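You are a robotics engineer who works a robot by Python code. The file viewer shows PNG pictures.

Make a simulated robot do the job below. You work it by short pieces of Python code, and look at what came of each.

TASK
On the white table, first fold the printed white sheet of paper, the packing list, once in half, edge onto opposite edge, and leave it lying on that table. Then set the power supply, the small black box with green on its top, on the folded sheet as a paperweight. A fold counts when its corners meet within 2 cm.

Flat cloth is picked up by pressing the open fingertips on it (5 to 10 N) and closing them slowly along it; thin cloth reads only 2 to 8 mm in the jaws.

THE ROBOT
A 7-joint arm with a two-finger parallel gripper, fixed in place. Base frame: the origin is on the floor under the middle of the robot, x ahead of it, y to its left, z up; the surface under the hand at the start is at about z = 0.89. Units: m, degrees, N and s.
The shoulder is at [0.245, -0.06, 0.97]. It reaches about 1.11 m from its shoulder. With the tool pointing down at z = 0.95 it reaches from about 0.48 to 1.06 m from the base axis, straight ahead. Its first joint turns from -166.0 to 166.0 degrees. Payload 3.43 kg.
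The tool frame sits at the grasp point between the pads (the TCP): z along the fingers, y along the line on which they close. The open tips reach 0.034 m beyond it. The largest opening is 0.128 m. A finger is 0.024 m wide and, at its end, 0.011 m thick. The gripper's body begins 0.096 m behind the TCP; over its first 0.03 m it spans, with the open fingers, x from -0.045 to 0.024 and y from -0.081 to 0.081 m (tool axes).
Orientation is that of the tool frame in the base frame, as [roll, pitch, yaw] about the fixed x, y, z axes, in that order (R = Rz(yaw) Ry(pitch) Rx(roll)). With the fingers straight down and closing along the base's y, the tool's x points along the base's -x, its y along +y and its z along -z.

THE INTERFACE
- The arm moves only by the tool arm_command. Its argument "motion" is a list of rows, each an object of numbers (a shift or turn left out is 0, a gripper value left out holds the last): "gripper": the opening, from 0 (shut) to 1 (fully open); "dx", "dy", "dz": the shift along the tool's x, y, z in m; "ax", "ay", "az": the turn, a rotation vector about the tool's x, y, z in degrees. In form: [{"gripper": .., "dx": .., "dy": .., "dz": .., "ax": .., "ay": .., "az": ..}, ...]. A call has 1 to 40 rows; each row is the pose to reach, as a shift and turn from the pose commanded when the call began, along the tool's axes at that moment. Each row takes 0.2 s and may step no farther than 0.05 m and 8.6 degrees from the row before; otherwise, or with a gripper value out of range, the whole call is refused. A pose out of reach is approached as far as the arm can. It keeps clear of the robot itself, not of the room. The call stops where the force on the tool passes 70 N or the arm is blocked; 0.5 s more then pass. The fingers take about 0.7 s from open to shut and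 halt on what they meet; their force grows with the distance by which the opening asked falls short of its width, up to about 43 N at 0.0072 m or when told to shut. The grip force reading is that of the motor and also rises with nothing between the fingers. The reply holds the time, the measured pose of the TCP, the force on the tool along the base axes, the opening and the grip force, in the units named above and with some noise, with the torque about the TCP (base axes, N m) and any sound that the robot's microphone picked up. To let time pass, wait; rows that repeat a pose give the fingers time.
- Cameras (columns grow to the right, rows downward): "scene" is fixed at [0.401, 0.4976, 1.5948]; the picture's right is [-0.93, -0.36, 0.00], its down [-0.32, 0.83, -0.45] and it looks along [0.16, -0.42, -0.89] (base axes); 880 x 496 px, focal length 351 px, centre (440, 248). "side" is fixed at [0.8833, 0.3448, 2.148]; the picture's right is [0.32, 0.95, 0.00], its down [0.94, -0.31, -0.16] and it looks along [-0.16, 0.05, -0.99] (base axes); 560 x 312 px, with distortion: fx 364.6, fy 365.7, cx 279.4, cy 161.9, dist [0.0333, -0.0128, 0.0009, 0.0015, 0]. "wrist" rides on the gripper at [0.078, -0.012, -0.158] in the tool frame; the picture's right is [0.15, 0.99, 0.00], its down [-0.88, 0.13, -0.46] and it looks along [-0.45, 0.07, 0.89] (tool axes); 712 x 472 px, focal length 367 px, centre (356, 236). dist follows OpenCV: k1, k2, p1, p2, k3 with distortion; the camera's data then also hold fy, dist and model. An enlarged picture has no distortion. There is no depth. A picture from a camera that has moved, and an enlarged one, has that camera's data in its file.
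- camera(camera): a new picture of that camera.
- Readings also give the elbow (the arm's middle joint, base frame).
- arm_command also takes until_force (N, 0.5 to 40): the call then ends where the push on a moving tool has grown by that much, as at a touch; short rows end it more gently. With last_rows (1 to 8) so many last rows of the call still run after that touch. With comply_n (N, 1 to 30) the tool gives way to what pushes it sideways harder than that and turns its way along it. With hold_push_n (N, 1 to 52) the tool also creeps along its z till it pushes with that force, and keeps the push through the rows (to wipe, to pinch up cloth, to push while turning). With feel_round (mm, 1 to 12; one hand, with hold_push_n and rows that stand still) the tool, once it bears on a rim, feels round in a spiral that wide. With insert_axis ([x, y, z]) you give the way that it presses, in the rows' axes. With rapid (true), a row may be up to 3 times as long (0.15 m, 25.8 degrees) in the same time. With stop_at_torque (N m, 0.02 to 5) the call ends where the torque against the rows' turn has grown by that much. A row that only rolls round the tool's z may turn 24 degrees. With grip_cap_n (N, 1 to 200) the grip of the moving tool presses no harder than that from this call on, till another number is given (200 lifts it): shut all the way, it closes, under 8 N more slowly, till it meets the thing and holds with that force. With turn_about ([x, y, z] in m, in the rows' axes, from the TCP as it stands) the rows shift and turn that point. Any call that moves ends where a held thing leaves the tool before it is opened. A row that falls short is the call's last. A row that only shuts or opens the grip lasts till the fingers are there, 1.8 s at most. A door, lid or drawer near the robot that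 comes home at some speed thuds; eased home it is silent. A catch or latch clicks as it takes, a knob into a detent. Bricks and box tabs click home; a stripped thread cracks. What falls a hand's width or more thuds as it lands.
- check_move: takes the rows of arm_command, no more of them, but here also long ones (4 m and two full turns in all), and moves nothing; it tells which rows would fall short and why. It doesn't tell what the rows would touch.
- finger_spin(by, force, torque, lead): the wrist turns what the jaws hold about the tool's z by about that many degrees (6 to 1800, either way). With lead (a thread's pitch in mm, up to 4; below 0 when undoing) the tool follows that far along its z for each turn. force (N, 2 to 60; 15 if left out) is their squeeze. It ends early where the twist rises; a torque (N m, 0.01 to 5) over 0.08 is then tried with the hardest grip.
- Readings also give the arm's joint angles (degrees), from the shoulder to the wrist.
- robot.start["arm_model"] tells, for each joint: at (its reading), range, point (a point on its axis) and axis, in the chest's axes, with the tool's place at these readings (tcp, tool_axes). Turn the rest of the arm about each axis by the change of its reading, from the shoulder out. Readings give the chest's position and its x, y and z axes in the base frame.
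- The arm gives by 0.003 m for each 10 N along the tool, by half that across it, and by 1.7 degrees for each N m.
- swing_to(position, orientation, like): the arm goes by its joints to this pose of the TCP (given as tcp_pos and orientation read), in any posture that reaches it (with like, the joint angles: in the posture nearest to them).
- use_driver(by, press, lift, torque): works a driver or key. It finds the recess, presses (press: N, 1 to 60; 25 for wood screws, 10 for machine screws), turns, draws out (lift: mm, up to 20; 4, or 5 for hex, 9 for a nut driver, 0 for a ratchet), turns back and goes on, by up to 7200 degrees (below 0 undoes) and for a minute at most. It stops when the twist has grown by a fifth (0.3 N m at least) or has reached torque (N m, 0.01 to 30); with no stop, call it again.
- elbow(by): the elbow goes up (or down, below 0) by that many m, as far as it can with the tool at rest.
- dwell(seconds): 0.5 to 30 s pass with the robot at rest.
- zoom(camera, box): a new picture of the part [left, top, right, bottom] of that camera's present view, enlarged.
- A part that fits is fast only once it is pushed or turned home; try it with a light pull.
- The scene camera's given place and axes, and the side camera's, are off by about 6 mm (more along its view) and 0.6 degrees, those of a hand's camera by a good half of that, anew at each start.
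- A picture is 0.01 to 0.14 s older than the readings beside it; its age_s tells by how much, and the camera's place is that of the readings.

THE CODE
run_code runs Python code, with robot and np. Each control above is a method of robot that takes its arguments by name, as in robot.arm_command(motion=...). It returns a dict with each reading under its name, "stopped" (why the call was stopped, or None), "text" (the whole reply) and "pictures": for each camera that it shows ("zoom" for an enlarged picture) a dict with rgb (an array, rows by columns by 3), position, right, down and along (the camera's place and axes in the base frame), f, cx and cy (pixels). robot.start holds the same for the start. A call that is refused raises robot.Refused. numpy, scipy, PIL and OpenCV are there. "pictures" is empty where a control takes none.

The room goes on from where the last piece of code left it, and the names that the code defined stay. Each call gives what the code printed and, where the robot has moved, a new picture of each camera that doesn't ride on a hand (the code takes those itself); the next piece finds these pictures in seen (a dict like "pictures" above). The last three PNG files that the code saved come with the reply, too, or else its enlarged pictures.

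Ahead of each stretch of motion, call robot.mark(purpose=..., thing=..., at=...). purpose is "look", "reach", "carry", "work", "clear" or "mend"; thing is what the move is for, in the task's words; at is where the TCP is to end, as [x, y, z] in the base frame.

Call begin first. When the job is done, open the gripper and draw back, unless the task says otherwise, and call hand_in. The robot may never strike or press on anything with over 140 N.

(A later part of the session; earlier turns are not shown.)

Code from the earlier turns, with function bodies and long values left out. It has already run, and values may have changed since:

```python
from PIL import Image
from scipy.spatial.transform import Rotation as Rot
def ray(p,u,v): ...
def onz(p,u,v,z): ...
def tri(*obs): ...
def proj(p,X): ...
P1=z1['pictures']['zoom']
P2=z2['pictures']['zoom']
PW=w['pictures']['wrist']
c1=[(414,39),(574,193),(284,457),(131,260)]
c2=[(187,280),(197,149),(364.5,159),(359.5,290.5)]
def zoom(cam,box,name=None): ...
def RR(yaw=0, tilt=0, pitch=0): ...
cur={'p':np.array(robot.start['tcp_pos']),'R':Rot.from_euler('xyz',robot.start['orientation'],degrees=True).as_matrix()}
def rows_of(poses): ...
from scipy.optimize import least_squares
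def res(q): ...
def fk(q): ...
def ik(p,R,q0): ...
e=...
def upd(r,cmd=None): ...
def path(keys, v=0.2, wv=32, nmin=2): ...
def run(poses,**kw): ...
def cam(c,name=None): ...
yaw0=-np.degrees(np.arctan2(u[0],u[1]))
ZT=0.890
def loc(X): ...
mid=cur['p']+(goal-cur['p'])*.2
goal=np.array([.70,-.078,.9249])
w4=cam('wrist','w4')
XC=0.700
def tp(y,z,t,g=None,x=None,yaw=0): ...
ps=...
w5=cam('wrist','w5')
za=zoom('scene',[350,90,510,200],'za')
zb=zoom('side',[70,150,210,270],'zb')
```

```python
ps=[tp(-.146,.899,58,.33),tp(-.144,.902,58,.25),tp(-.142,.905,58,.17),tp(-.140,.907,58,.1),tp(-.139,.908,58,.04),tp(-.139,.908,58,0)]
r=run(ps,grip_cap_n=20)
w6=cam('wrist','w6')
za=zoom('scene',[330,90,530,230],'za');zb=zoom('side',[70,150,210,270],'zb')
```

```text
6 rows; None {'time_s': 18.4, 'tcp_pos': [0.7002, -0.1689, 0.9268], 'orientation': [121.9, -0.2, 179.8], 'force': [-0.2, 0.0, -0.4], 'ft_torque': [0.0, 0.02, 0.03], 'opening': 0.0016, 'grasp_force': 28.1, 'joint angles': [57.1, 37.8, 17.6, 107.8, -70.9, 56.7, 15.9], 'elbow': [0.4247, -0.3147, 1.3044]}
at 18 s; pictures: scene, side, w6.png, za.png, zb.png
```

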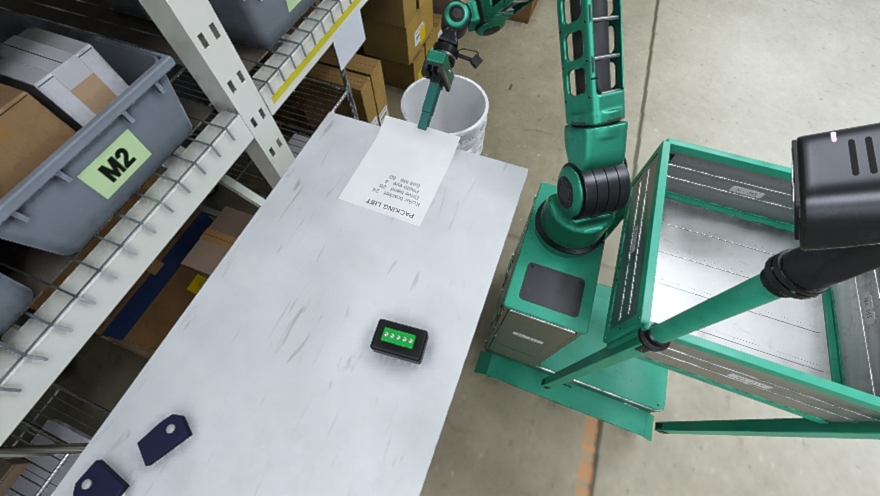

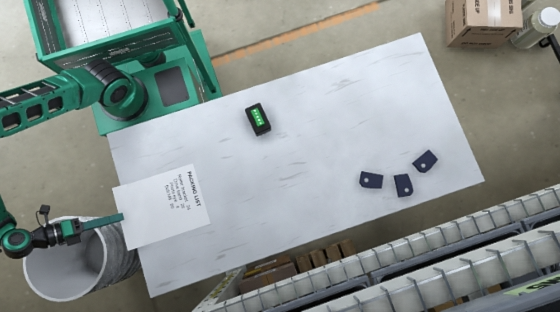

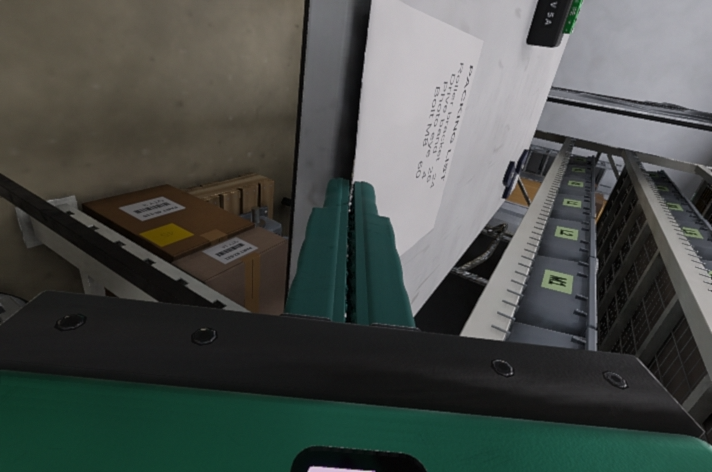

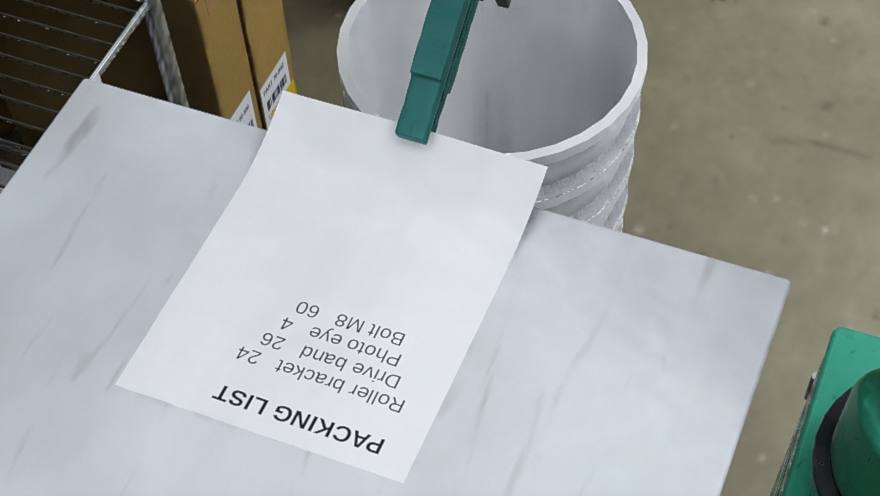

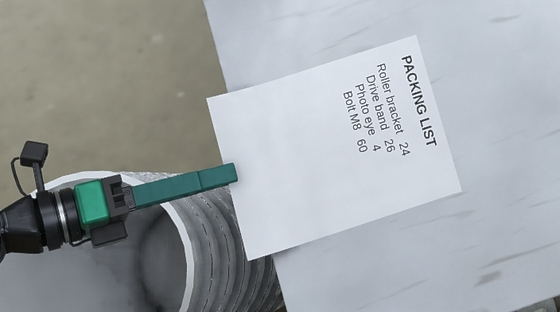

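```python
print('C',onz(za,404,483,ZT),onz(zb,415,34.5,ZT),'D',onz(za,115,384,ZT),onz(zb,461.5,191.5,ZT))
zc=zoom('scene',[375,100,475,175],'zc');zd=zoom('side',[100,175,170,255],'zd');zw=zoom('wrist',[290,120,420,240],'zw')
print(cur['mp']+.034*cur['mR'][:,2])
```

```text
C [0.5912 0.134  0.89  ] [0.5928 0.1216 0.89  ] D [0.8046 0.133  0.89  ] [0.8109 0.121  0.89  ]
[ 0.7002 -0.14    0.9088]
at 18 s; pictures: zc.png, zd.png, zw.png
```

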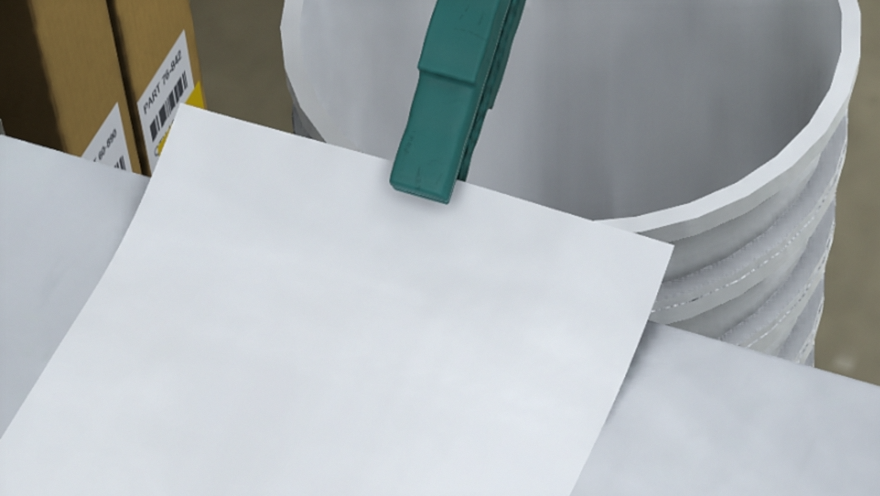

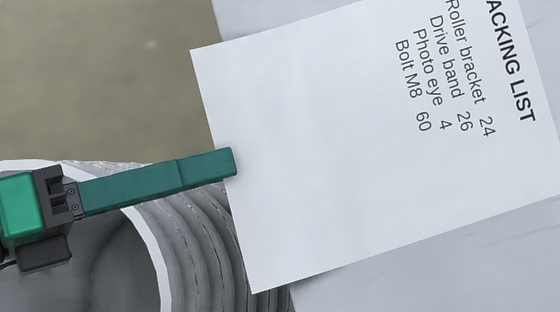

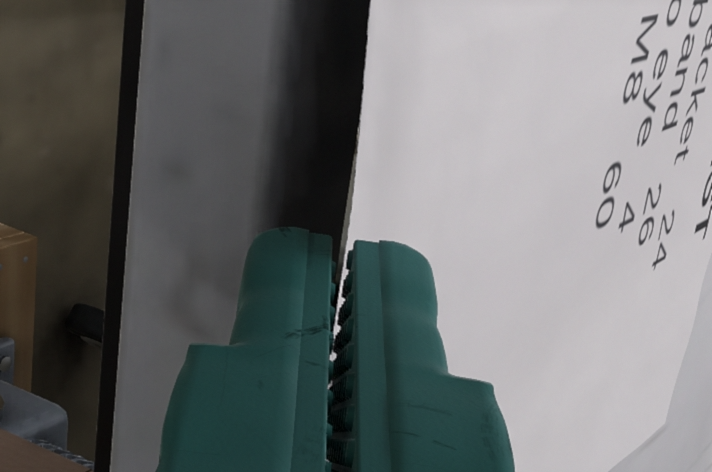

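```python
def zcam(base,box,shape):
    # intrinsics of an earlier zoom, from the same box now
    return {k:v for k,v in robot.zoom(camera=base,box=box)['pictures']['zoom'].items() if k!='rgb'}
Za=zcam('scene',[330,90,530,230],0);Zb=zcam('side',[90,150,230,270],0)
def corr(p,q,tool=None):
    o=dict(p);R=Rot.from_rotvec(q[3:] if tool is None else tool@q[3:]).as_matrix()
    o['position']=p['position']+(q[:3] if tool is None else tool@q[:3])
    for k in('right','down','along'): o[k]=R@p[k]
    return o
def corners(s,tcp,yaw):
    L=np.array([[s[3]/2,-s[4]/2],[-s[3]/2,-s[4]/2],[-s[3]/2,s[4]/2],[s[3]/2,s[4]/2]])
    r2=lambda a:np.array([[np.cos(a),-np.sin(a)],[np.sin(a),np.cos(a)]])
    W=(L@r2(s[2]).T+s[:2])@r2(np.radians(yaw)).T+tcp
    return np.c_[W,np.full(4,ZT+.0005)]
def linres(p,a,b,uv):
    o,d=ray(p,*uv);n=np.cross(a-o,b-o);return p['f']*d@n/np.linalg.norm(n)
def resid(x):
    qs,qd,qw,s=x[:6],x[6:12],x[12:18],x[18:23];Xs=x[23:].reshape(-1,3);e=[]
    K0=corners(s,[.7801,.3422],-22.1);K1=corners(s,[.6987,-.0801],0)
    for k in range(4):
        e+=list(proj(corr(P1,qs),K0[k])-c1[k])+list(proj(corr(P2,qd),K0[k])-c2[k])
    for k,uv in((1,(552,174)),(2,(412,468)),(3,(125,374))): e+=list(proj(corr(Za,qs),K1[k])-uv)
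    for k,uv in((0,(193,263.5)),(2,(354.5,36.5)),(3,(401.5,193))): e+=list(proj(corr(Zb,qd),K1[k])-uv)
    W=corr(w4,qw,RR(0))
    for (i,j),uv in(((0,1),(185,0)),((0,1),(198,270)),((1,2),(490,0)),((1,2),(711,41)),((2,3),(606,349))): e.append(linres(W,K1[i],K1[j],uv)/1.5)
    W=corr(w5,qw,RR(0,58));e+=list((proj(W,K1[2])-(494,39))/1.5)
    W=corr(PW,qw,RR(0));e.append(linres(W,K0[0],K0[1],(414,330))/1.5);e.append(linres(W,K0[0],K0[1],(469,265))/1.5)
    for X,a,b,c in zip(Xs,[(625,324),(657,333),(690,341)],[(229,68),(223,55.5),(217,43)],[(619,202),(628,178),(638,154)]):
        e+=list((proj(corr(P1,qs),X)-a)/1.5)+list((proj(corr(P2,qd),X)-b)/1.5)+list((proj(W,X)-c)/1.5)
    e+=list(qs[:3]/.006)+list(qs[3:]/.01)+list(qd[:3]/.006)+list(qd[3:]/.01)+list(qw[:3]/.003)+list(qw[3:]/.006)
    return np.array(e)
x0=np.r_[np.zeros(18),0,.049,0,.216,.279,.548,.392,.945,.524,.39,.945,.5,.387,.945]
sol=least_squares(resid,x0,x_scale=.01);print(sol.x,np.abs(sol.fun).max(),np.std(sol.fun))
QS,QD,QW=sol.x[:6],sol.x[6:12],sol.x[12:18]
print(corners(sol.x[18:23],[.6987,-.0801],0))
cs=lambda p:corr(p,QS);cd=lambda p:corr(p,QD);cw=lambda p:corr(p,QW,cur['mR'])
print('A',tri((cs(zc),181,102),(cd(zd),252,294)),'B',tri((cs(zc),675,245),(cd(zd),189.5,49)))
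print('C',onz(cs(za),404,483,ZT),onz(cd(zb),415,34.5,ZT),'D',onz(cs(za),115,384,ZT),onz(cd(zb),461.5,191.5,ZT))
def onx(p,u,v,x):
    o,d=ray(p,u,v); return o+d*(x-o[0])/d[0]
for uv in [(181,102),(150,177),(128,230),(100,280),(50,360),(0,438)]: print(onx(cs(zc),*uv,.809))
```

```text
[ 0.0013  0.0045  0.0077 -0.0063 -0.0068 -0.0065  0.0009  0.0015 -0.0015
  0.0003 -0.0042 -0.0078 -0.0023  0.0023 -0.0004 -0.0094 -0.0021  0.0002
  0.0057  0.0542 -0.0045  0.2167  0.2804  0.5541  0.3943  0.9453  0.53
  0.3919  0.9443  0.5059  0.3891  0.9451] 1.5587336661369475 0.4639939219546558
[[ 0.8121 -0.1666  0.8905]
 [ 0.5954 -0.1657  0.8905]
 [ 0.5967  0.1147  0.8905]
 [ 0.8133  0.1138  0.8905]]
A (array([ 0.8111, -0.1525,  0.9135]), [0.0003, 0.0003]) B (array([ 0.5943, -0.1494,  0.9135]), [0.0002, 0.0002])
C [0.598  0.1269 0.89  ] [0.5978 0.1263 0.89  ] D [0.8157 0.1237 0.89  ] [0.8154 0.1238 0.89  ]
[ 0.809  -0.1497  0.9168]
[ 0.809  -0.1161  0.9068]
[ 0.809  -0.0925  0.8998]
[ 0.809  -0.0655  0.898 ]
[ 0.809  -0.0203  0.8986]
[0.809  0.0227 0.8999]
at 18 s; pictures: 049_zoom.png, 050_zoom.png
```

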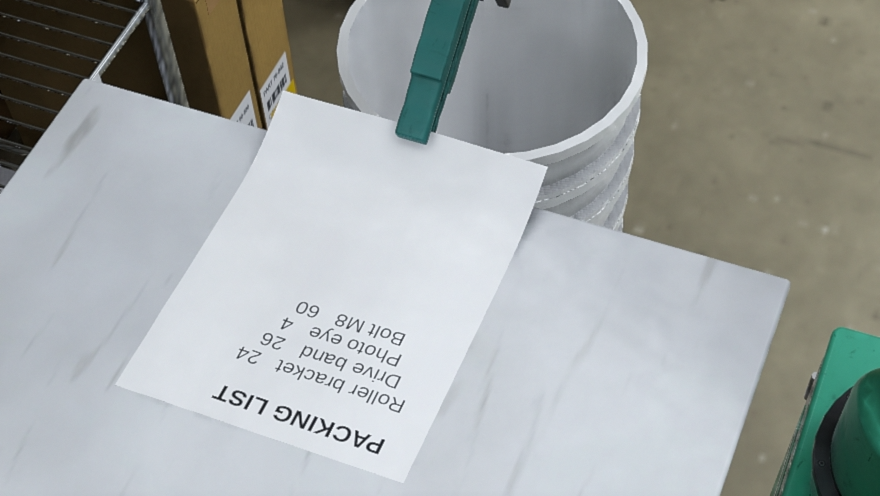

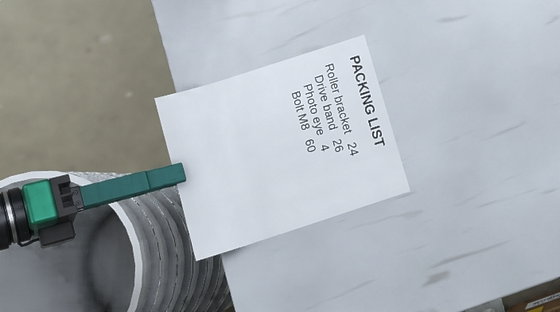

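```python
from scipy.optimize import minimize
def elastica(yc,h,phi,Lg,yfar=None,th0=None,L=.268,N=40):
    # from the clamp; th = direction of travel (0 = +y); phi = elevation at the clamp
    ds=L/N;B=Lg**3;kc=3e4;a0=-np.radians(phi);ky=2e2
    def geo(th):
        return yc+np.cumsum(np.cos(th))*ds,h+np.cumsum(np.sin(th))*ds
    wts=np.r_[2,np.ones(N-1)]
    def f(th):
        y,z=geo(th);d=np.diff(np.r_[a0,th]);pen=np.minimum(z,0)
        E=.5*B/ds*(wts*d*d).sum()+ds*z.sum()+.5*kc*ds*(pen**2).sum()
        gz=ds+kc*ds*pen;g=B/ds*(wts*d-np.r_[d[1:],0])+np.cumsum(gz[::-1])[::-1]*np.cos(th)*ds
        if yfar is not None:
            E+=.5*ky*(y[-1]-yfar)**2;g-=ky*(y[-1]-yfar)*np.sin(th)*ds
        return E*1e3,g*1e3
    if th0 is None: th0=a0*np.clip(1-np.arange(N)/(N*.6),0,1)
    s=minimize(f,th0,jac=True,method='BFGS',options=dict(maxiter=2000,gtol=1e-6))
    y,z=geo(s.x);Nn=-(kc*ds*np.minimum(z,0)).sum();H=0 if yfar is None else ky*(y[-1]-yfar)
    return dict(th=s.x,y=np.r_[yc,y],z=np.r_[h,z],N=Nn,H=H,k=np.diff(np.r_[a0,s.x])*wts/ds)
for Lg in(.04,.055,.07):
    print('Lg',Lg)
    for phi,hs in((32,[.018]),(60,[.06,.08]),(90,[.09,.12,.14]),(120,[.09,.12,.14]),(145,[.06,.09,.12,.14])):
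        print(phi,[(h,round(.125-(e:=elastica(0,h,phi,Lg))['y'][-1],3),round(e['k'][0]),round(e['N'],2)) for h in hs])
    th=None
    for y,h,phi in[(-.03,.125,110),(.0,.125,125),(.03,.12,140),(.06,.10,145),(.085,.075,145),(.1,.05,145),(.113,.03,145),(.113,.015,145)]:
        e=elastica(y,h,phi,Lg,.125,th);th=e['th'];print('  ',y,h,phi,'H/N %.2f N %.2f k0 %.0f kmax %.0f top %.3f ymin %.3f'%(e['H']/e['N'],e['N'],e['k'][0],e['k'].max(),e['z'].max(),e['y'].min()))
```

```text
Lg 0.04
32 [(0.018, np.float64(-0.139), 3, np.float64(0.24))]
60 [(0.06, np.float64(-0.116), -4, np.float64(0.2)), (0.08, np.float64(-0.102), -11, np.float64(0.18))]
90 [(0.09, np.float64(-0.083), 5, np.float64(0.18)), (0.12, np.float64(-0.055), 2, np.float64(0.15)), (0.14, np.float64(-0.036), 1, np.float64(0.13))]
120 [(0.09, np.float64(-0.069), 22, np.float64(0.19)), (0.12, np.float64(-0.041), 22, np.float64(0.15)), (0.14, np.float64(-0.022), 24, np.float64(0.13))]
145 [(0.06, np.float64(-0.082), 36, np.float64(0.24)), (0.09, np.float64(-0.054), 36, np.float64(0.19)), (0.12, np.float64(-0.027), 39, np.float64(0.15)), (0.14, np.float64(-0.009), 42, np.float64(0.13))]
   -0.03 0.125 110 H/N 0.08 N 0.16 k0 9 kmax 21 top 0.125 ymin -0.040
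   0.0 0.125 125 H/N 0.15 N 0.18 k0 11 kmax 27 top 0.125 ymin -0.030
   0.03 0.12 140 H/N 0.18 N 0.19 k0 13 kmax 32 top 0.120 ymin -0.021
   0.06 0.1 145 H/N 0.17 N 0.22 k0 4 kmax 41 top 0.100 ymin -0.018
   0.085 0.075 145 H/N 0.12 N 0.24 k0 -7 kmax 50 top 0.075 ymin -0.013
   0.1 0.05 145 H/N 0.07 N 0.25 k0 -15 kmax 58 top 0.050 ymin -0.009
   0.113 0.03 145 H/N 0.02 N 0.25 k0 -18 kmax 62 top 0.036 ymin -0.003
   0.113 0.015 145 H/N -0.02 N 0.26 k0 -22 kmax 66 top 0.034 ymin -0.002
Lg 0.055
32 [(0.018, np.float64(-0.14), 7, np.float64(0.25))]
60 [(0.06, np.float64(-0.119), 3, np.float64(0.2)), (0.08, np.float64(-0.108), -3, np.float64(0.18))]
90 [(0.09, np.float64(-0.089), 8, np.float64(0.19)), (0.12, np.float64(-0.064), 4, np.float64(0.15)), (0.14, np.float64(-0.046), 2, np.float64(0.13))]
120 [(0.09, np.float64(-0.071), 19, np.float64(0.2)), (0.12, np.float64(-0.044), 17, np.float64(0.16)), (0.14, np.float64(-0.026), 16, np.float64(0.13))]
145 [(0.06, np.float64(-0.081), 30, np.float64(0.3)), (0.09, np.float64(-0.052), 26, np.float64(0.21)), (0.12, np.float64(-0.024), 26, np.float64(0.16)), (0.14, np.float64(-0.006), 27, np.float64(0.13))]
   -0.03 0.125 110 H/N 0.17 N 0.19 k0 3 kmax 18 top 0.125 ymin -0.043
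   0.0 0.125 125 H/N 0.22 N 0.21 k0 3 kmax 22 top 0.125 ymin -0.032
   0.03 0.12 140 H/N 0.22 N 0.22 k0 3 kmax 26 top 0.120 ymin -0.022
   0.06 0.1 145 H/N 0.19 N 0.26 k0 -7 kmax 34 top 0.100 ymin -0.017
   0.085 0.075 145 H/N 0.12 N 0.30 k0 -18 kmax 42 top 0.075 ymin -0.012
   0.1 0.05 145 H/N 0.04 N 0.33 k0 -27 kmax 48 top 0.050 ymin -0.008
   0.113 0.03 145 H/N -0.02 N 0.33 k0 -31 kmax 52 top 0.044 ymin -0.001
   0.113 0.015 145 H/N -0.08 N 0.34 k0 -36 kmax 55 top 0.041 ymin 0.000
Lg 0.07
32 [(0.018, np.float64(-0.14), 9, np.float64(0.26))]
60 [(0.06, np.float64(-0.121), 6, np.float64(0.21)), (0.08, np.float64(-0.111), 2, np.float64(0.18))]
90 [(0.09, np.float64(-0.092), 10, np.float64(0.2)), (0.12, np.float64(-0.07), 6, np.float64(0.16)), (0.14, np.float64(-0.053), 4, np.float64(0.13))]
120 [(0.09, np.float64(-0.073), 18, np.float64(0.23)), (0.12, np.float64(-0.047), 15, np.float64(0.17)), (0.14, np.float64(-0.029), 13, np.float64(0.15))]
145 [(0.06, np.float64(-0.081), 28, np.float64(0.4)), (0.09, np.float64(-0.051), 22, np.float64(0.26)), (0.12, np.float64(-0.022), 20, np.float64(0.18)), (0.14, np.float64(-0.003), 20, np.float64(0.15))]
   -0.03 0.125 110 H/N 0.28 N 0.23 k0 1 kmax 17 top 0.125 ymin -0.044
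   0.0 0.125 125 H/N 0.28 N 0.26 k0 -0 kmax 21 top 0.125 ymin -0.033
   0.03 0.12 140 H/N 0.25 N 0.28 k0 -1 kmax 24 top 0.120 ymin -0.023
   0.06 0.1 145 H/N 0.19 N 0.35 k0 -11 kmax 31 top 0.100 ymin -0.017
   0.085 0.075 145 H/N 0.09 N 0.42 k0 -23 kmax 39 top 0.075 ymin -0.012
   0.1 0.05 145 H/N -0.01 N 0.46 k0 -31 kmax 45 top 0.051 ymin -0.007
   0.113 0.03 145 H/N -0.09 N 0.47 k0 -36 kmax 48 top 0.047 ymin 0.000
   0.113 0.015 145 H/N -0.16 N 0.48 k0 -40 kmax 52 top 0.044 ymin 0.002
at 18 s; pictures: none, as the robot has not moved
```

```python
keys=[(-.115,.07,30),(-.075,.11,0),(-.035,.125,-22),(0,.125,-38),(.03,.12,-49),(.06,.10,-54),(.083,.075,-55),(.098,.052,-55)]
ps=path([tp(y,ZT+h,t,0,x=.700+.004*(y+.14)/.25) for y,h,t in keys],v=.08,wv=25)
c=robot.check_move(motion=rows_of(ps))['text'];print(c,len(ps))
if 'every row' in c:
    robot.mark(purpose='work',thing='the packing list',at=tp(.113,ZT+.016,-55,x=.704)[0].tolist())
    r=run(ps);print(ps[-1][0])
    w7=cam('wrist','w7')
    za=zoom('scene',[300,110,500,250],'za');zb=zoom('side',[120,150,250,260],'zb')
```

```text
every row is in reach 30
30 rows; None {'time_s': 24.9, 'tcp_pos': [0.7027, 0.1255, 0.9623], 'orientation': [-125.3, 0.0, 179.8], 'force': [0.2, -0.9, -0.4], 'ft_torque': [0.0, -0.01, 0.01], 'opening': 0.0016, 'grasp_force': 21.6, 'joint angles': [-71.5, 43.2, -36.0, 96.5, 67.8, 70.3, -24.4], 'elbow': [0.3764, 0.2512, 1.2805]}
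[0.7038 0.1259 0.9615]
at 25 s; pictures: scene, side, w7.png, za.png, zb.png
```

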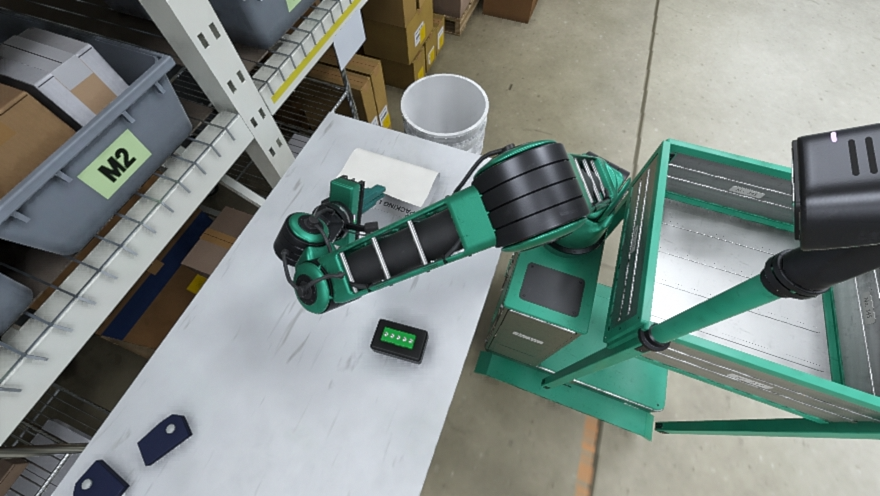

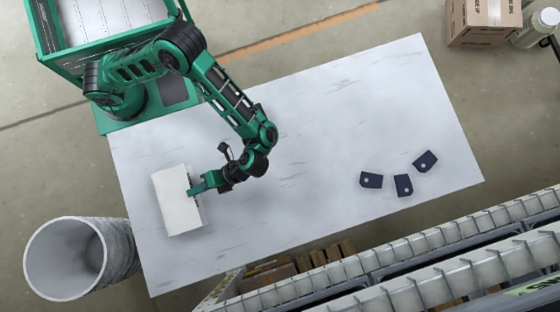

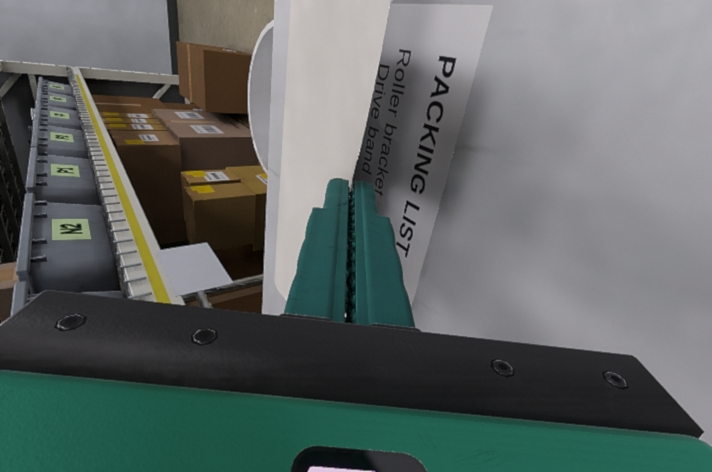

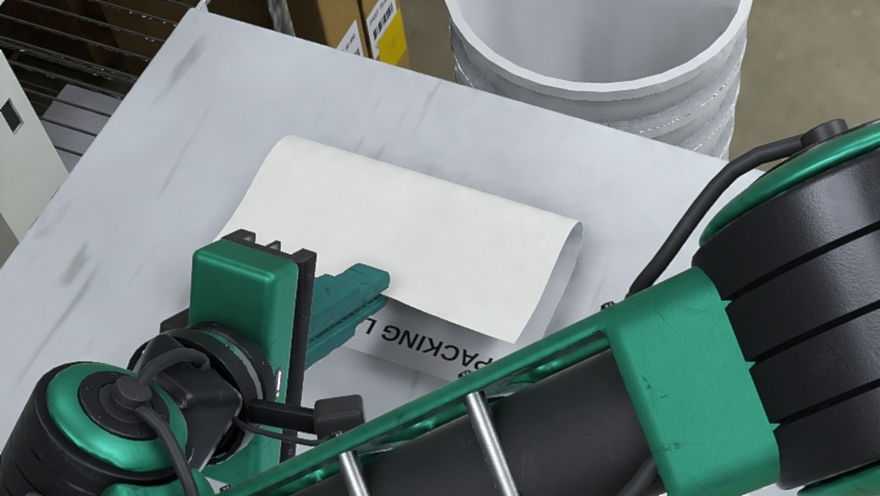

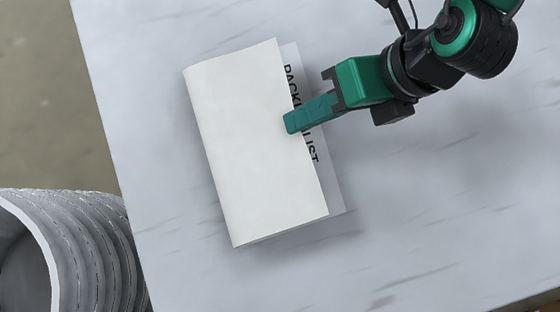

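```python
print('C',onz(cd(zb),295.5,41.5,ZT),onz(cw(w7),493,5,ZT),'D',onz(cd(zb),346,211,ZT),onz(cw(w7),414,302,ZT))
Bt=tri((cs(za),516,344),(cd(zb),275,37));print('B',Bt,'A',onz(cd(zb),329,214,Bt[0][2]))
pr=[onx(cs(za),*uv,.5965) for uv in[(516,344),(532,313),(550,275),(566,240),(574,225),(580,222),(583,230),(580,250),(570,278),(558,307),(545,333)]]
print(np.array(pr))
for Lg in(.03,.04,.055,.07):
    th=None
    for y,h,phi in[(-.03,.125,110),(.03,.12,140),(.06,.10,145),(.085,.075,145),(.098,.052,145)]:
        e=elastica(y,h,phi,Lg,.125,th);th=e['th']
    print(Lg,np.c_[e['y'],e['z']][:28:3].round(3).tolist())
zc=zoom('scene',[390,155,460,215],'zc')
```

```text
C [0.6005 0.1191 0.89  ] [0.6007 0.1182 0.89  ] D [0.8159 0.1172 0.89  ] [0.7784 0.1187 0.89  ]
B (array([0.5992, 0.1072, 0.9424]), [0.0003, 0.0003]) A [0.8157 0.1074 0.9424]
[[ 0.5965  0.1121  0.9511]
 [ 0.5965  0.0854  0.9488]
 [ 0.5965  0.054   0.9492]
 [ 0.5965  0.0251  0.9507]
 [ 0.5965  0.0105  0.949 ]
 [ 0.5965 -0.0006  0.9394]
 [ 0.5965 -0.0061  0.9245]
 [ 0.5965 -0.0001  0.9098]
 [ 0.5965  0.0195  0.9025]
 [ 0.5965  0.0427  0.8988]
 [ 0.5965  0.0668  0.9007]]
0.03 [[0.098, 0.052], [0.082, 0.04], [0.064, 0.031], [0.044, 0.028], [0.024, 0.03], [0.004, 0.03], [-0.011, 0.018], [-0.002, 0.002], [0.018, -0.0], [0.038, -0.0]]
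0.04 [[0.098, 0.052], [0.08, 0.043], [0.06, 0.04], [0.04, 0.04], [0.02, 0.042], [0.001, 0.037], [-0.01, 0.021], [-0.001, 0.004], [0.018, -0.0], [0.038, -0.0]]
0.055 [[0.098, 0.052], [0.079, 0.045], [0.059, 0.045], [0.039, 0.048], [0.019, 0.049], [0.001, 0.042], [-0.009, 0.025], [-0.001, 0.007], [0.018, -0.0], [0.038, -0.0]]
0.07 [[0.098, 0.052], [0.079, 0.045], [0.059, 0.047], [0.039, 0.051], [0.019, 0.052], [0.001, 0.045], [-0.008, 0.027], [-0.0, 0.009], [0.018, 0.001], [0.038, -0.001]]
at 25 s; pictures: zc.png
```

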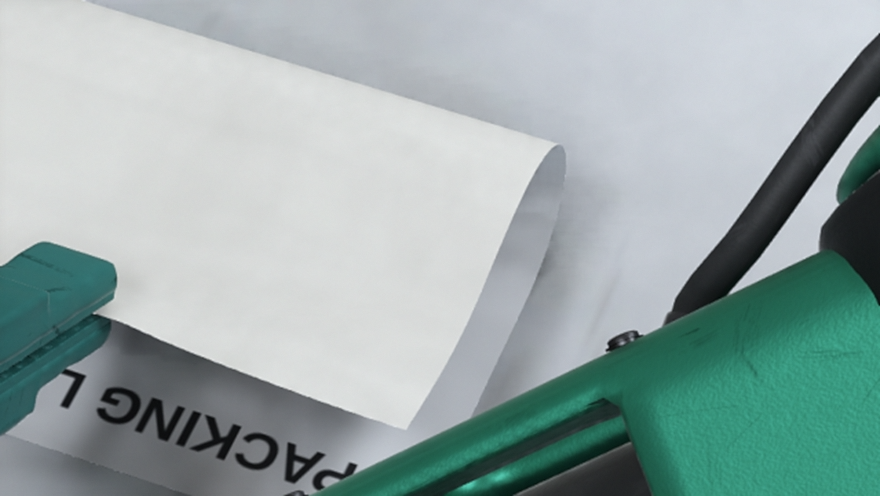

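```python
import os;print(sorted(os.listdir('.'))[-15:])
from scipy.ndimage import map_coordinates,gaussian_filter
def refine(img,pts,w=5,n=6):
    g=gaussian_filter(img.astype(float),(1,1,0));out=[];pts=np.array(pts,float)
    for a,b in zip(pts,pts[1:]):
        t=(b-a)/np.linalg.norm(b-a);nn=np.array([-t[1],t[0]])
        for f in (np.arange(n)+.5)/n:
            c=a+(b-a)*f;s=np.arange(-w,w+.01,.1);pr=0
            for k in(-2,-1,0,1,2):
                q=c+s[:,None]*nn+k*t;pr=pr+np.stack([map_coordinates(g[...,ch],[q[:,1],q[:,0]],order=3,prefilter=False) for ch in range(3)],1)
            out.append(c+nn*s[np.argmax(np.linalg.norm(np.gradient(pr,axis=0),axis=1))]+.5)
    return np.array(out)
pts=refine(zc['rgb'],[(408,428),(445,362),(487,270),(520,192),(540,158),(555,145),(565,152),(566,175),(556,225),(530,290),(500,358),(473,415)],n=3)
pr=np.array([onx(cs(zc),*uv,.5995) for uv in pts]);print(np.c_[pr[:,1],pr[:,2]-ZT].round(4).tolist())
def dist(e,pr):
    P=np.c_[e['y'],e['z']];s=np.linspace(0,len(P)-1,1500);Q=np.c_[np.interp(s,np.arange(len(P)),P[:,0]),np.interp(s,np.arange(len(P)),P[:,1])]
    return np.sqrt(np.mean([np.min(((Q-[p[1],p[2]-ZT-.001])**2).sum(1)) for p in pr]))
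th=e['th']
for Lg in(.04,.05,.06,.07,.085,.11):
    row=[]
    for phi in(145,155,165,175,185):
        e=elastica(.0955,.050,phi,Lg,.1185,th)
        row.append(min((round(dist(e,[onx(cs(zc),*uv,x) for uv in pts])*1e3,1),x) for x in(.5985,.5995,.6005)))
    print(Lg,[(float(a),b) for a,b in row])
```

```text
['w2.png', 'w3.png', 'w4.png', 'w5.png', 'w6.png', 'w7.png', 'z1.png', 'z2.png', 'za.png', 'zb.png', 'zc.png', 'zd.png', 'ze.png', 'zf.png', 'zw.png']
[[0.1033, 0.0536], [0.0939, 0.0509], [0.0845, 0.0486], [0.0741, 0.0471], [0.0628, 0.0466], [0.0524, 0.0477], [0.0431, 0.0493], [0.0344, 0.0506], [0.0254, 0.0514], [0.0185, 0.0514], [0.0136, 0.0509], [0.0085, 0.05], [0.0045, 0.0487], [0.0011, 0.0472], [-0.0026, 0.0451], [-0.0065, 0.0414], [-0.0101, 0.0369], [-0.0119, 0.033], [-0.013, 0.029], [-0.0131, 0.0253], [-0.0129, 0.0221], [-0.011, 0.0187], [-0.0051, 0.0181], [-0.0054, 0.0094], [-0.0002, 0.0066], [0.006, 0.0034], [0.0132, 0.0016], [0.0215, 0.0011], [0.0301, 0.001], [0.0389, 0.0012], [0.047, 0.0014], [0.0541, 0.0013], [0.0612, 0.0011]]
0.04 [(4.0, 0.6005), (3.1, 0.6005), (2.6, 0.6005), (2.8, 0.6005), (2.9, 0.5995)]
0.05 [(2.3, 0.6005), (2.2, 0.5995), (1.9, 0.5995), (2.6, 0.5995), (3.6, 0.5995)]
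0.06 [(2.0, 0.5995), (1.9, 0.5995), (2.6, 0.5995), (3.6, 0.5985), (4.3, 0.5985)]
0.07 [(1.9, 0.5995), (2.3, 0.5995), (3.4, 0.5995), (4.0, 0.5985), (4.9, 0.5985)]
0.085 [(2.2, 0.5995), (2.9, 0.5995), (3.7, 0.5985), (4.5, 0.5985), (5.7, 0.5985)]
0.11 [(2.4, 0.5995), (3.4, 0.5995), (4.0, 0.5985), (5.0, 0.5985), (6.3, 0.5985)]
at 25 s; pictures: none, as the robot has not moved
```

```python
from scipy.optimize import brentq
for Lg in(.045,.055,.065,.075,.09):
    th=None;st={}
    for y,h,phi in[(.03,.12,140),(.085,.075,145),(.11,.03,160),(.118,.002,180)]:
        e=elastica(y,h,phi,Lg,.118,th,L=.28);th=e['th']
    def k0(phi):
        st['e']=elastica(.118,.002,phi,Lg,.118,th,L=.28);return st['e']['k'][0]
    ph=brentq(k0,180,260,xtol=.3);e=st['e']
    print(Lg,'slope %.0f  support up %.3f  push toward edge %.3f top %.3f at y %.3f ymin %.3f'%(ph-180,.28-e['N'],e['H'],e['z'].max(),e['y'][e['z'].argmax()],e['y'].min()))
zw=zoom('wrist',[290,140,420,240],'zw');zc=zoom('scene',[355,170,405,205],'zc')
Image.fromarray(w4['rgb'][160:240,240:460]).resize((1100,400),Image.BICUBIC).save('zd.png')
```

```text
0.045 slope 19  support up 0.024  push toward edge 0.005 top 0.042 at y 0.022 ymin -0.006
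0.055 slope 37  support up 0.005  push toward edge 0.004 top 0.052 at y 0.028 ymin -0.001
0.065 slope 48  support up -0.021  push toward edge -0.007 top 0.059 at y 0.034 ymin 0.004
0.075 slope 55  support up -0.055  push toward edge -0.026 top 0.064 at y 0.039 ymin 0.008
0.09 slope 63  support up -0.124  push toward edge -0.072 top 0.069 at y 0.045 ymin 0.012
at 25 s; pictures: zw.png, zc.png, zd.png
```

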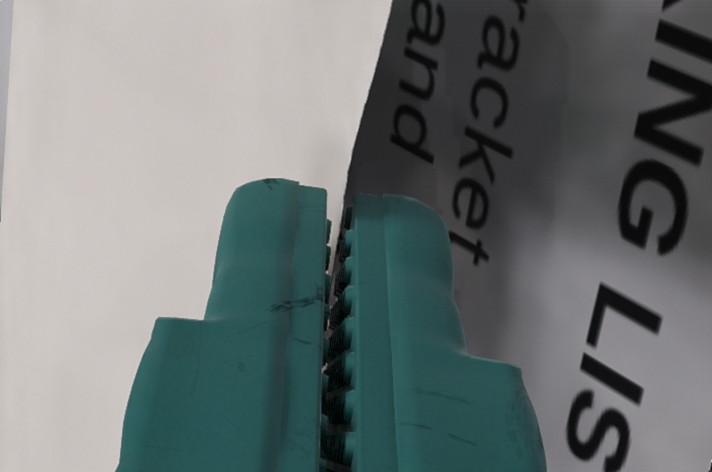

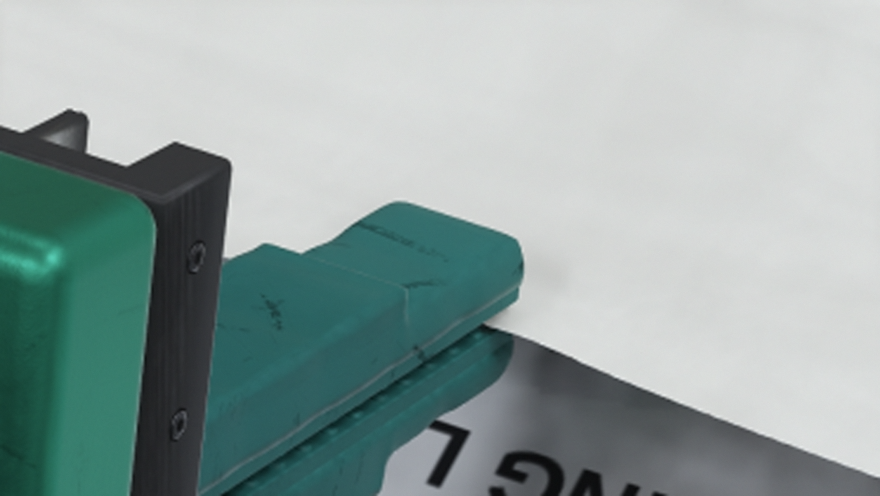

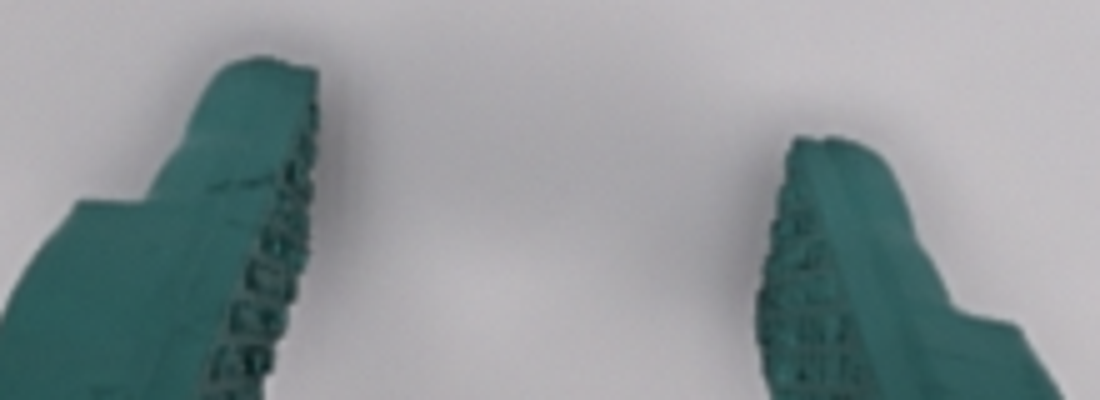

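```python
XC=.704
r=run(path([tp(.102,ZT+.033,-53,0),tp(.104,ZT+.016,-50,0)],v=.05))
print(cur['mp']+.034*cur['mR'][:,2])
w8=cam('wrist','w8')
za=zoom('scene',[320,135,470,240],'za');zb=zoom('side',[135,155,235,250],'zb')
```

```text
6 rows; None {'time_s': 26.6, 'tcp_pos': [0.7021, 0.129, 0.9292], 'orientation': [-130.2, -0.1, 179.8], 'force': [-0.2, 0.5, 0.4], 'ft_torque': [0.04, 0.0, -0.04], 'opening': 0.0016, 'grasp_force': 21.6, 'joint angles': [-65.6, 39.5, -26.4, 99.3, 61.8, 67.2, -13.5], 'elbow': [0.3931, 0.2225, 1.3001]}
[0.702  0.103  0.9073]
at 27 s; pictures: scene, side, w8.png, za.png, zb.png
```

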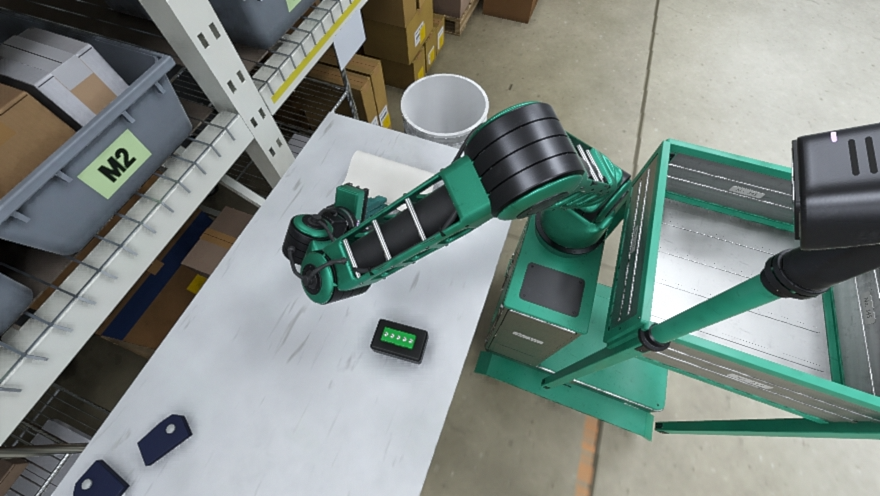

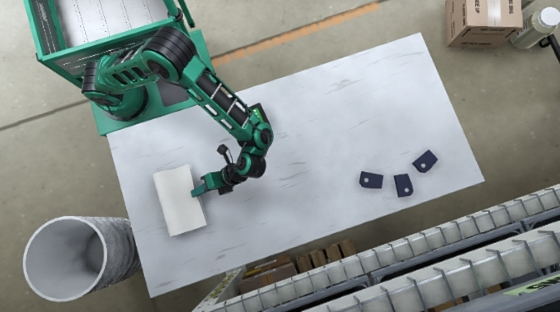

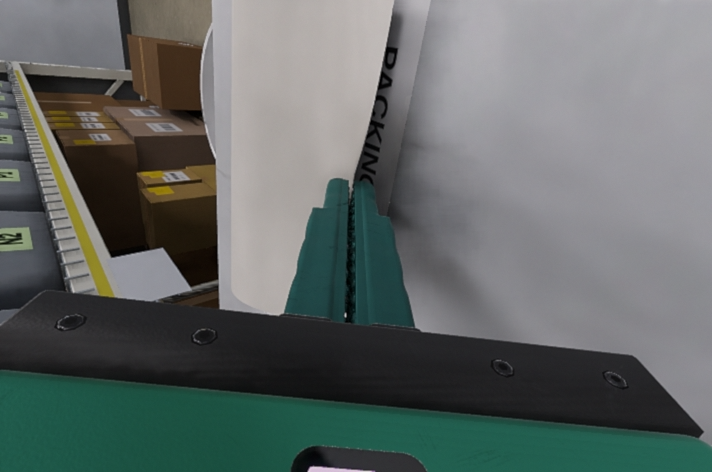

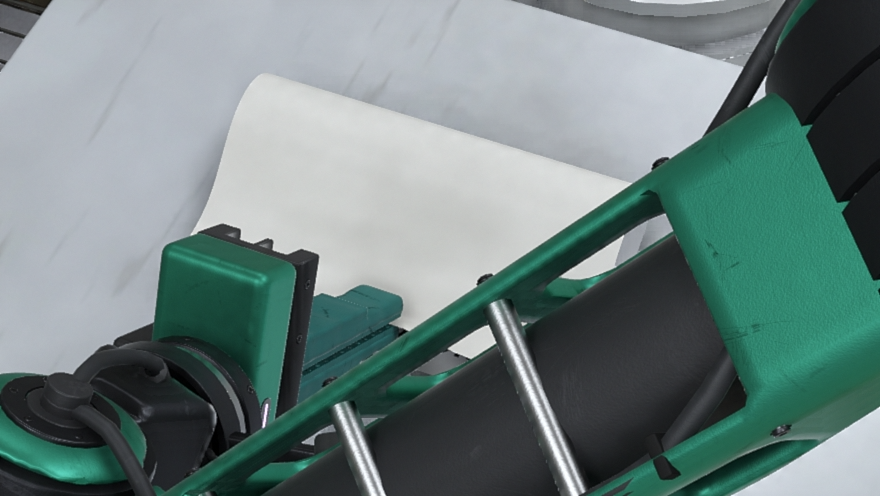

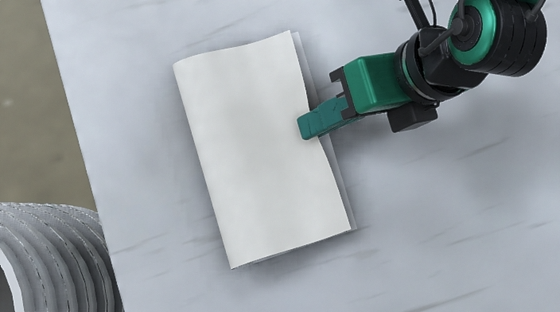

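```python
print('bottom',onz(cd(zb),298.5,31.5,ZT),onz(cd(zb),357,229,ZT),onz(cw(w8),432,0,ZT),onz(cw(w8),389,212,ZT))
print('top',onz(cd(zb),290,30,.908),onz(cd(zb),350.5,230,.908),onz(cw(w8),394,0,.909))
def Fpose(yF,hF,t,g,gc=None):
    s,c=np.sin(np.radians(t)),np.cos(np.radians(t))
    return tp(yF+g/2*c,ZT+hF+g/2*s,t,(g if gc is None else gc)/.128)
sched=[(-48,.0016,.0155,0),(-45,.0016,.015,.005),(-42,.003,.0148,.005),(-39,.005,.0145,.0085),(-35,.007,.014,.0085),(-31,.0085,.013,.012),(-27,.010,.012,.012),(-22,.012,.0108,.0155),(-17,.014,.0095,.0155),(-12,.0155,.0078,.0155),(-7,.0155,.0057,.0155),(-2,.0155,.0035,.0155),(3,.0155,.0018,.0155),(7,.0155,.0012,.0155),(10,.0155,.0012,.0155)]
for t,g,h,gc in sched: print(t,g,'E low (box) %.4f  F outer %.4f'%(h+(g+.011)*np.sin(np.radians(t)),h-.011*np.sin(np.radians(t))))
```

```text
bottom [0.6006 0.1196 0.89  ] [0.8172 0.1173 0.89  ] [0.6053 0.1201 0.89  ] [0.7077 0.12   0.89  ]
top [0.6003 0.1149 0.908 ] [0.817 0.114 0.908] [0.6087 0.1158 0.909 ]
-48 0.0016 E low (box) 0.0061  F outer 0.0237
-45 0.0016 E low (box) 0.0061  F outer 0.0228
-42 0.003 E low (box) 0.0054  F outer 0.0222
-39 0.005 E low (box) 0.0044  F outer 0.0214
-35 0.007 E low (box) 0.0037  F outer 0.0203
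-31 0.0085 E low (box) 0.0030  F outer 0.0187
-27 0.01 E low (box) 0.0025  F outer 0.0170
-22 0.012 E low (box) 0.0022  F outer 0.0149
-17 0.014 E low (box) 0.0022  F outer 0.0127
-12 0.0155 E low (box) 0.0023  F outer 0.0101
-7 0.0155 E low (box) 0.0025  F outer 0.0070
-2 0.0155 E low (box) 0.0026  F outer 0.0039
3 0.0155 E low (box) 0.0032  F outer 0.0012
7 0.0155 E low (box) 0.0044  F outer -0.0001
10 0.0155 E low (box) 0.0058  F outer -0.0007
at 27 s; pictures: none, as the robot has not moved
```

```python
ps=[Fpose(.1045,h,t,g,gc) for t,g,h,gc in sched]
robot.mark(purpose='work',thing='the packing list',at=ps[-1][0].tolist())
r=run(ps);print(ps[-1][0])
w9=cam('wrist','w9')
za=zoom('scene',[320,135,470,240],'za');zw=zoom('wrist',[270,110,450,240],'zw')
```

```text
15 rows; None {'time_s': 30.2, 'tcp_pos': [0.7023, 0.1058, 0.9269], 'orientation': [169.8, 0.0, -180.0], 'force': [-0.3, 0.4, 2.9], 'ft_torque': [0.05, 0.06, -0.01], 'opening': 0.0154, 'grasp_force': 0.1, 'joint angles': [-16.1, 10.4, -4.0, 119.6, -15.1, 46.0, 23.4], 'elbow': [0.3639, -0.0291, 1.4116]}
[0.704  0.1062 0.926 ]
at 30 s; pictures: scene, side, w9.png, za.png, zw.png
```

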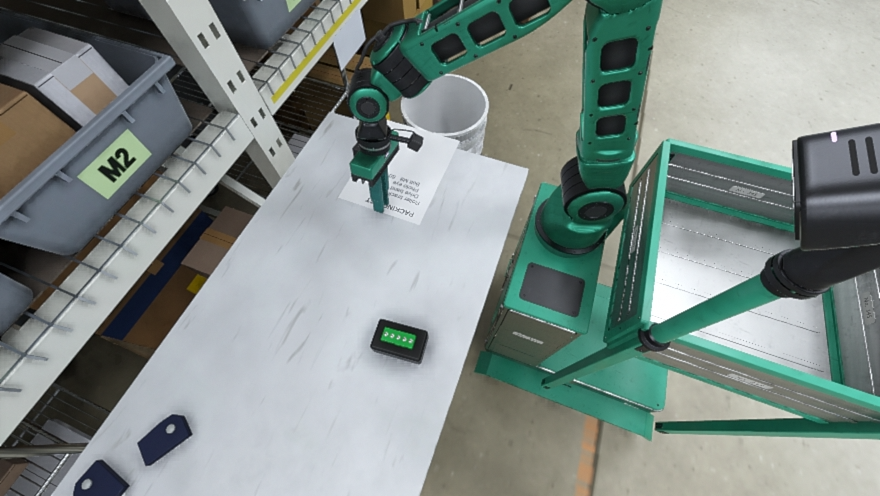

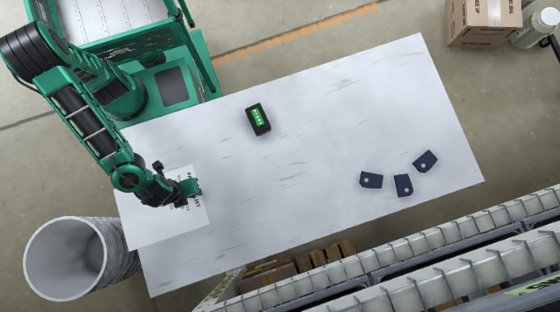

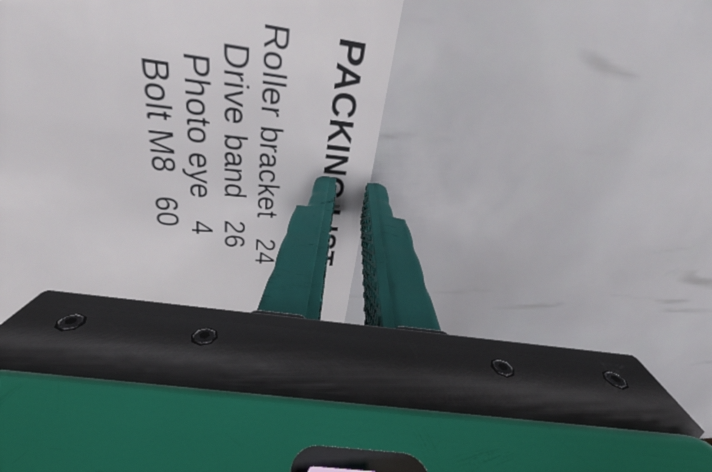

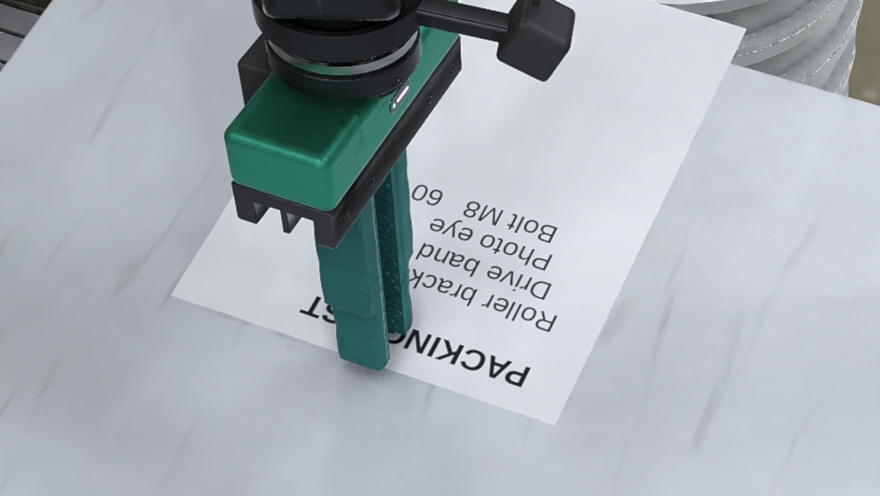

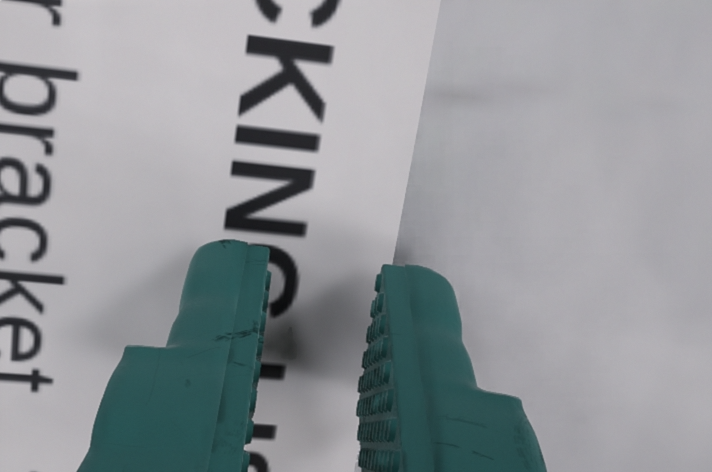

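```python
print('B',onz(cs(za),746,29,ZT),'C',onz(cs(za),555,426,ZT),'D',onz(cs(za),170,295,ZT),'edge',onz(cs(za),730,64,ZT))
zb=zoom('side',[105,150,235,260],'zb')
print(onz(cw(w9),404,0,ZT),onz(cw(w9),346,318,ZT))
```

```text
B [ 0.5978 -0.1572  0.89  ] C [0.6003 0.1244 0.89  ] D [0.8181 0.1216 0.89  ] edge [ 0.5976 -0.1293  0.89  ]
[0.6069 0.123  0.89  ] [0.7951 0.1216 0.89  ]
at 30 s; pictures: zb.png
```

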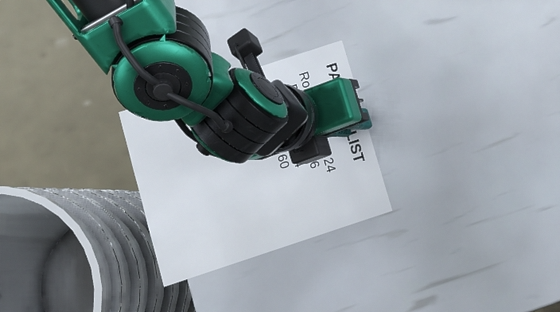

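```python
K=np.array([onz(cd(zb),*uv,ZT) for uv in[(163.5,287),(118,112),(341.5,39.5),(392,210)]]);print(K,K.mean(0))
XC=.708;YC=-.018;YW=-.5
robot.mark(purpose='mend',thing='the packing list',at=[XC,YC,.925])
ps=path([tp(.108,ZT+.016,8,.3,x=.704),tp(.04,ZT+.028,3,.94,yaw=YW),tp(YC+.001,ZT+.016,0,.94,yaw=YW),tp(YC,ZT+.003,0,.94,yaw=YW)],v=.09)
r=run(ps)
w10=cam('wrist','w10')
```

```text
[[ 0.8143 -0.1592  0.89  ]
 [ 0.5969 -0.1571  0.89  ]
 [ 0.5996  0.1241  0.89  ]
 [ 0.8162  0.1217  0.89  ]] [ 0.7067 -0.0176  0.89  ]
11 rows; None {'time_s': 32.9, 'tcp_pos': [0.707, -0.0193, 0.927], 'orientation': [180.0, -0.1, 179.5], 'force': [0.4, -0.2, -0.3], 'ft_torque': [0.0, -0.02, 0.0], 'opening': 0.1198, 'grasp_force': 0.1, 'joint angles': [-14.1, 8.9, -10.2, 121.0, -2.3, 49.6, 6.3], 'elbow': [0.356, -0.0414, 1.4144]}
at 33 s; pictures: scene, side, w10.png
```

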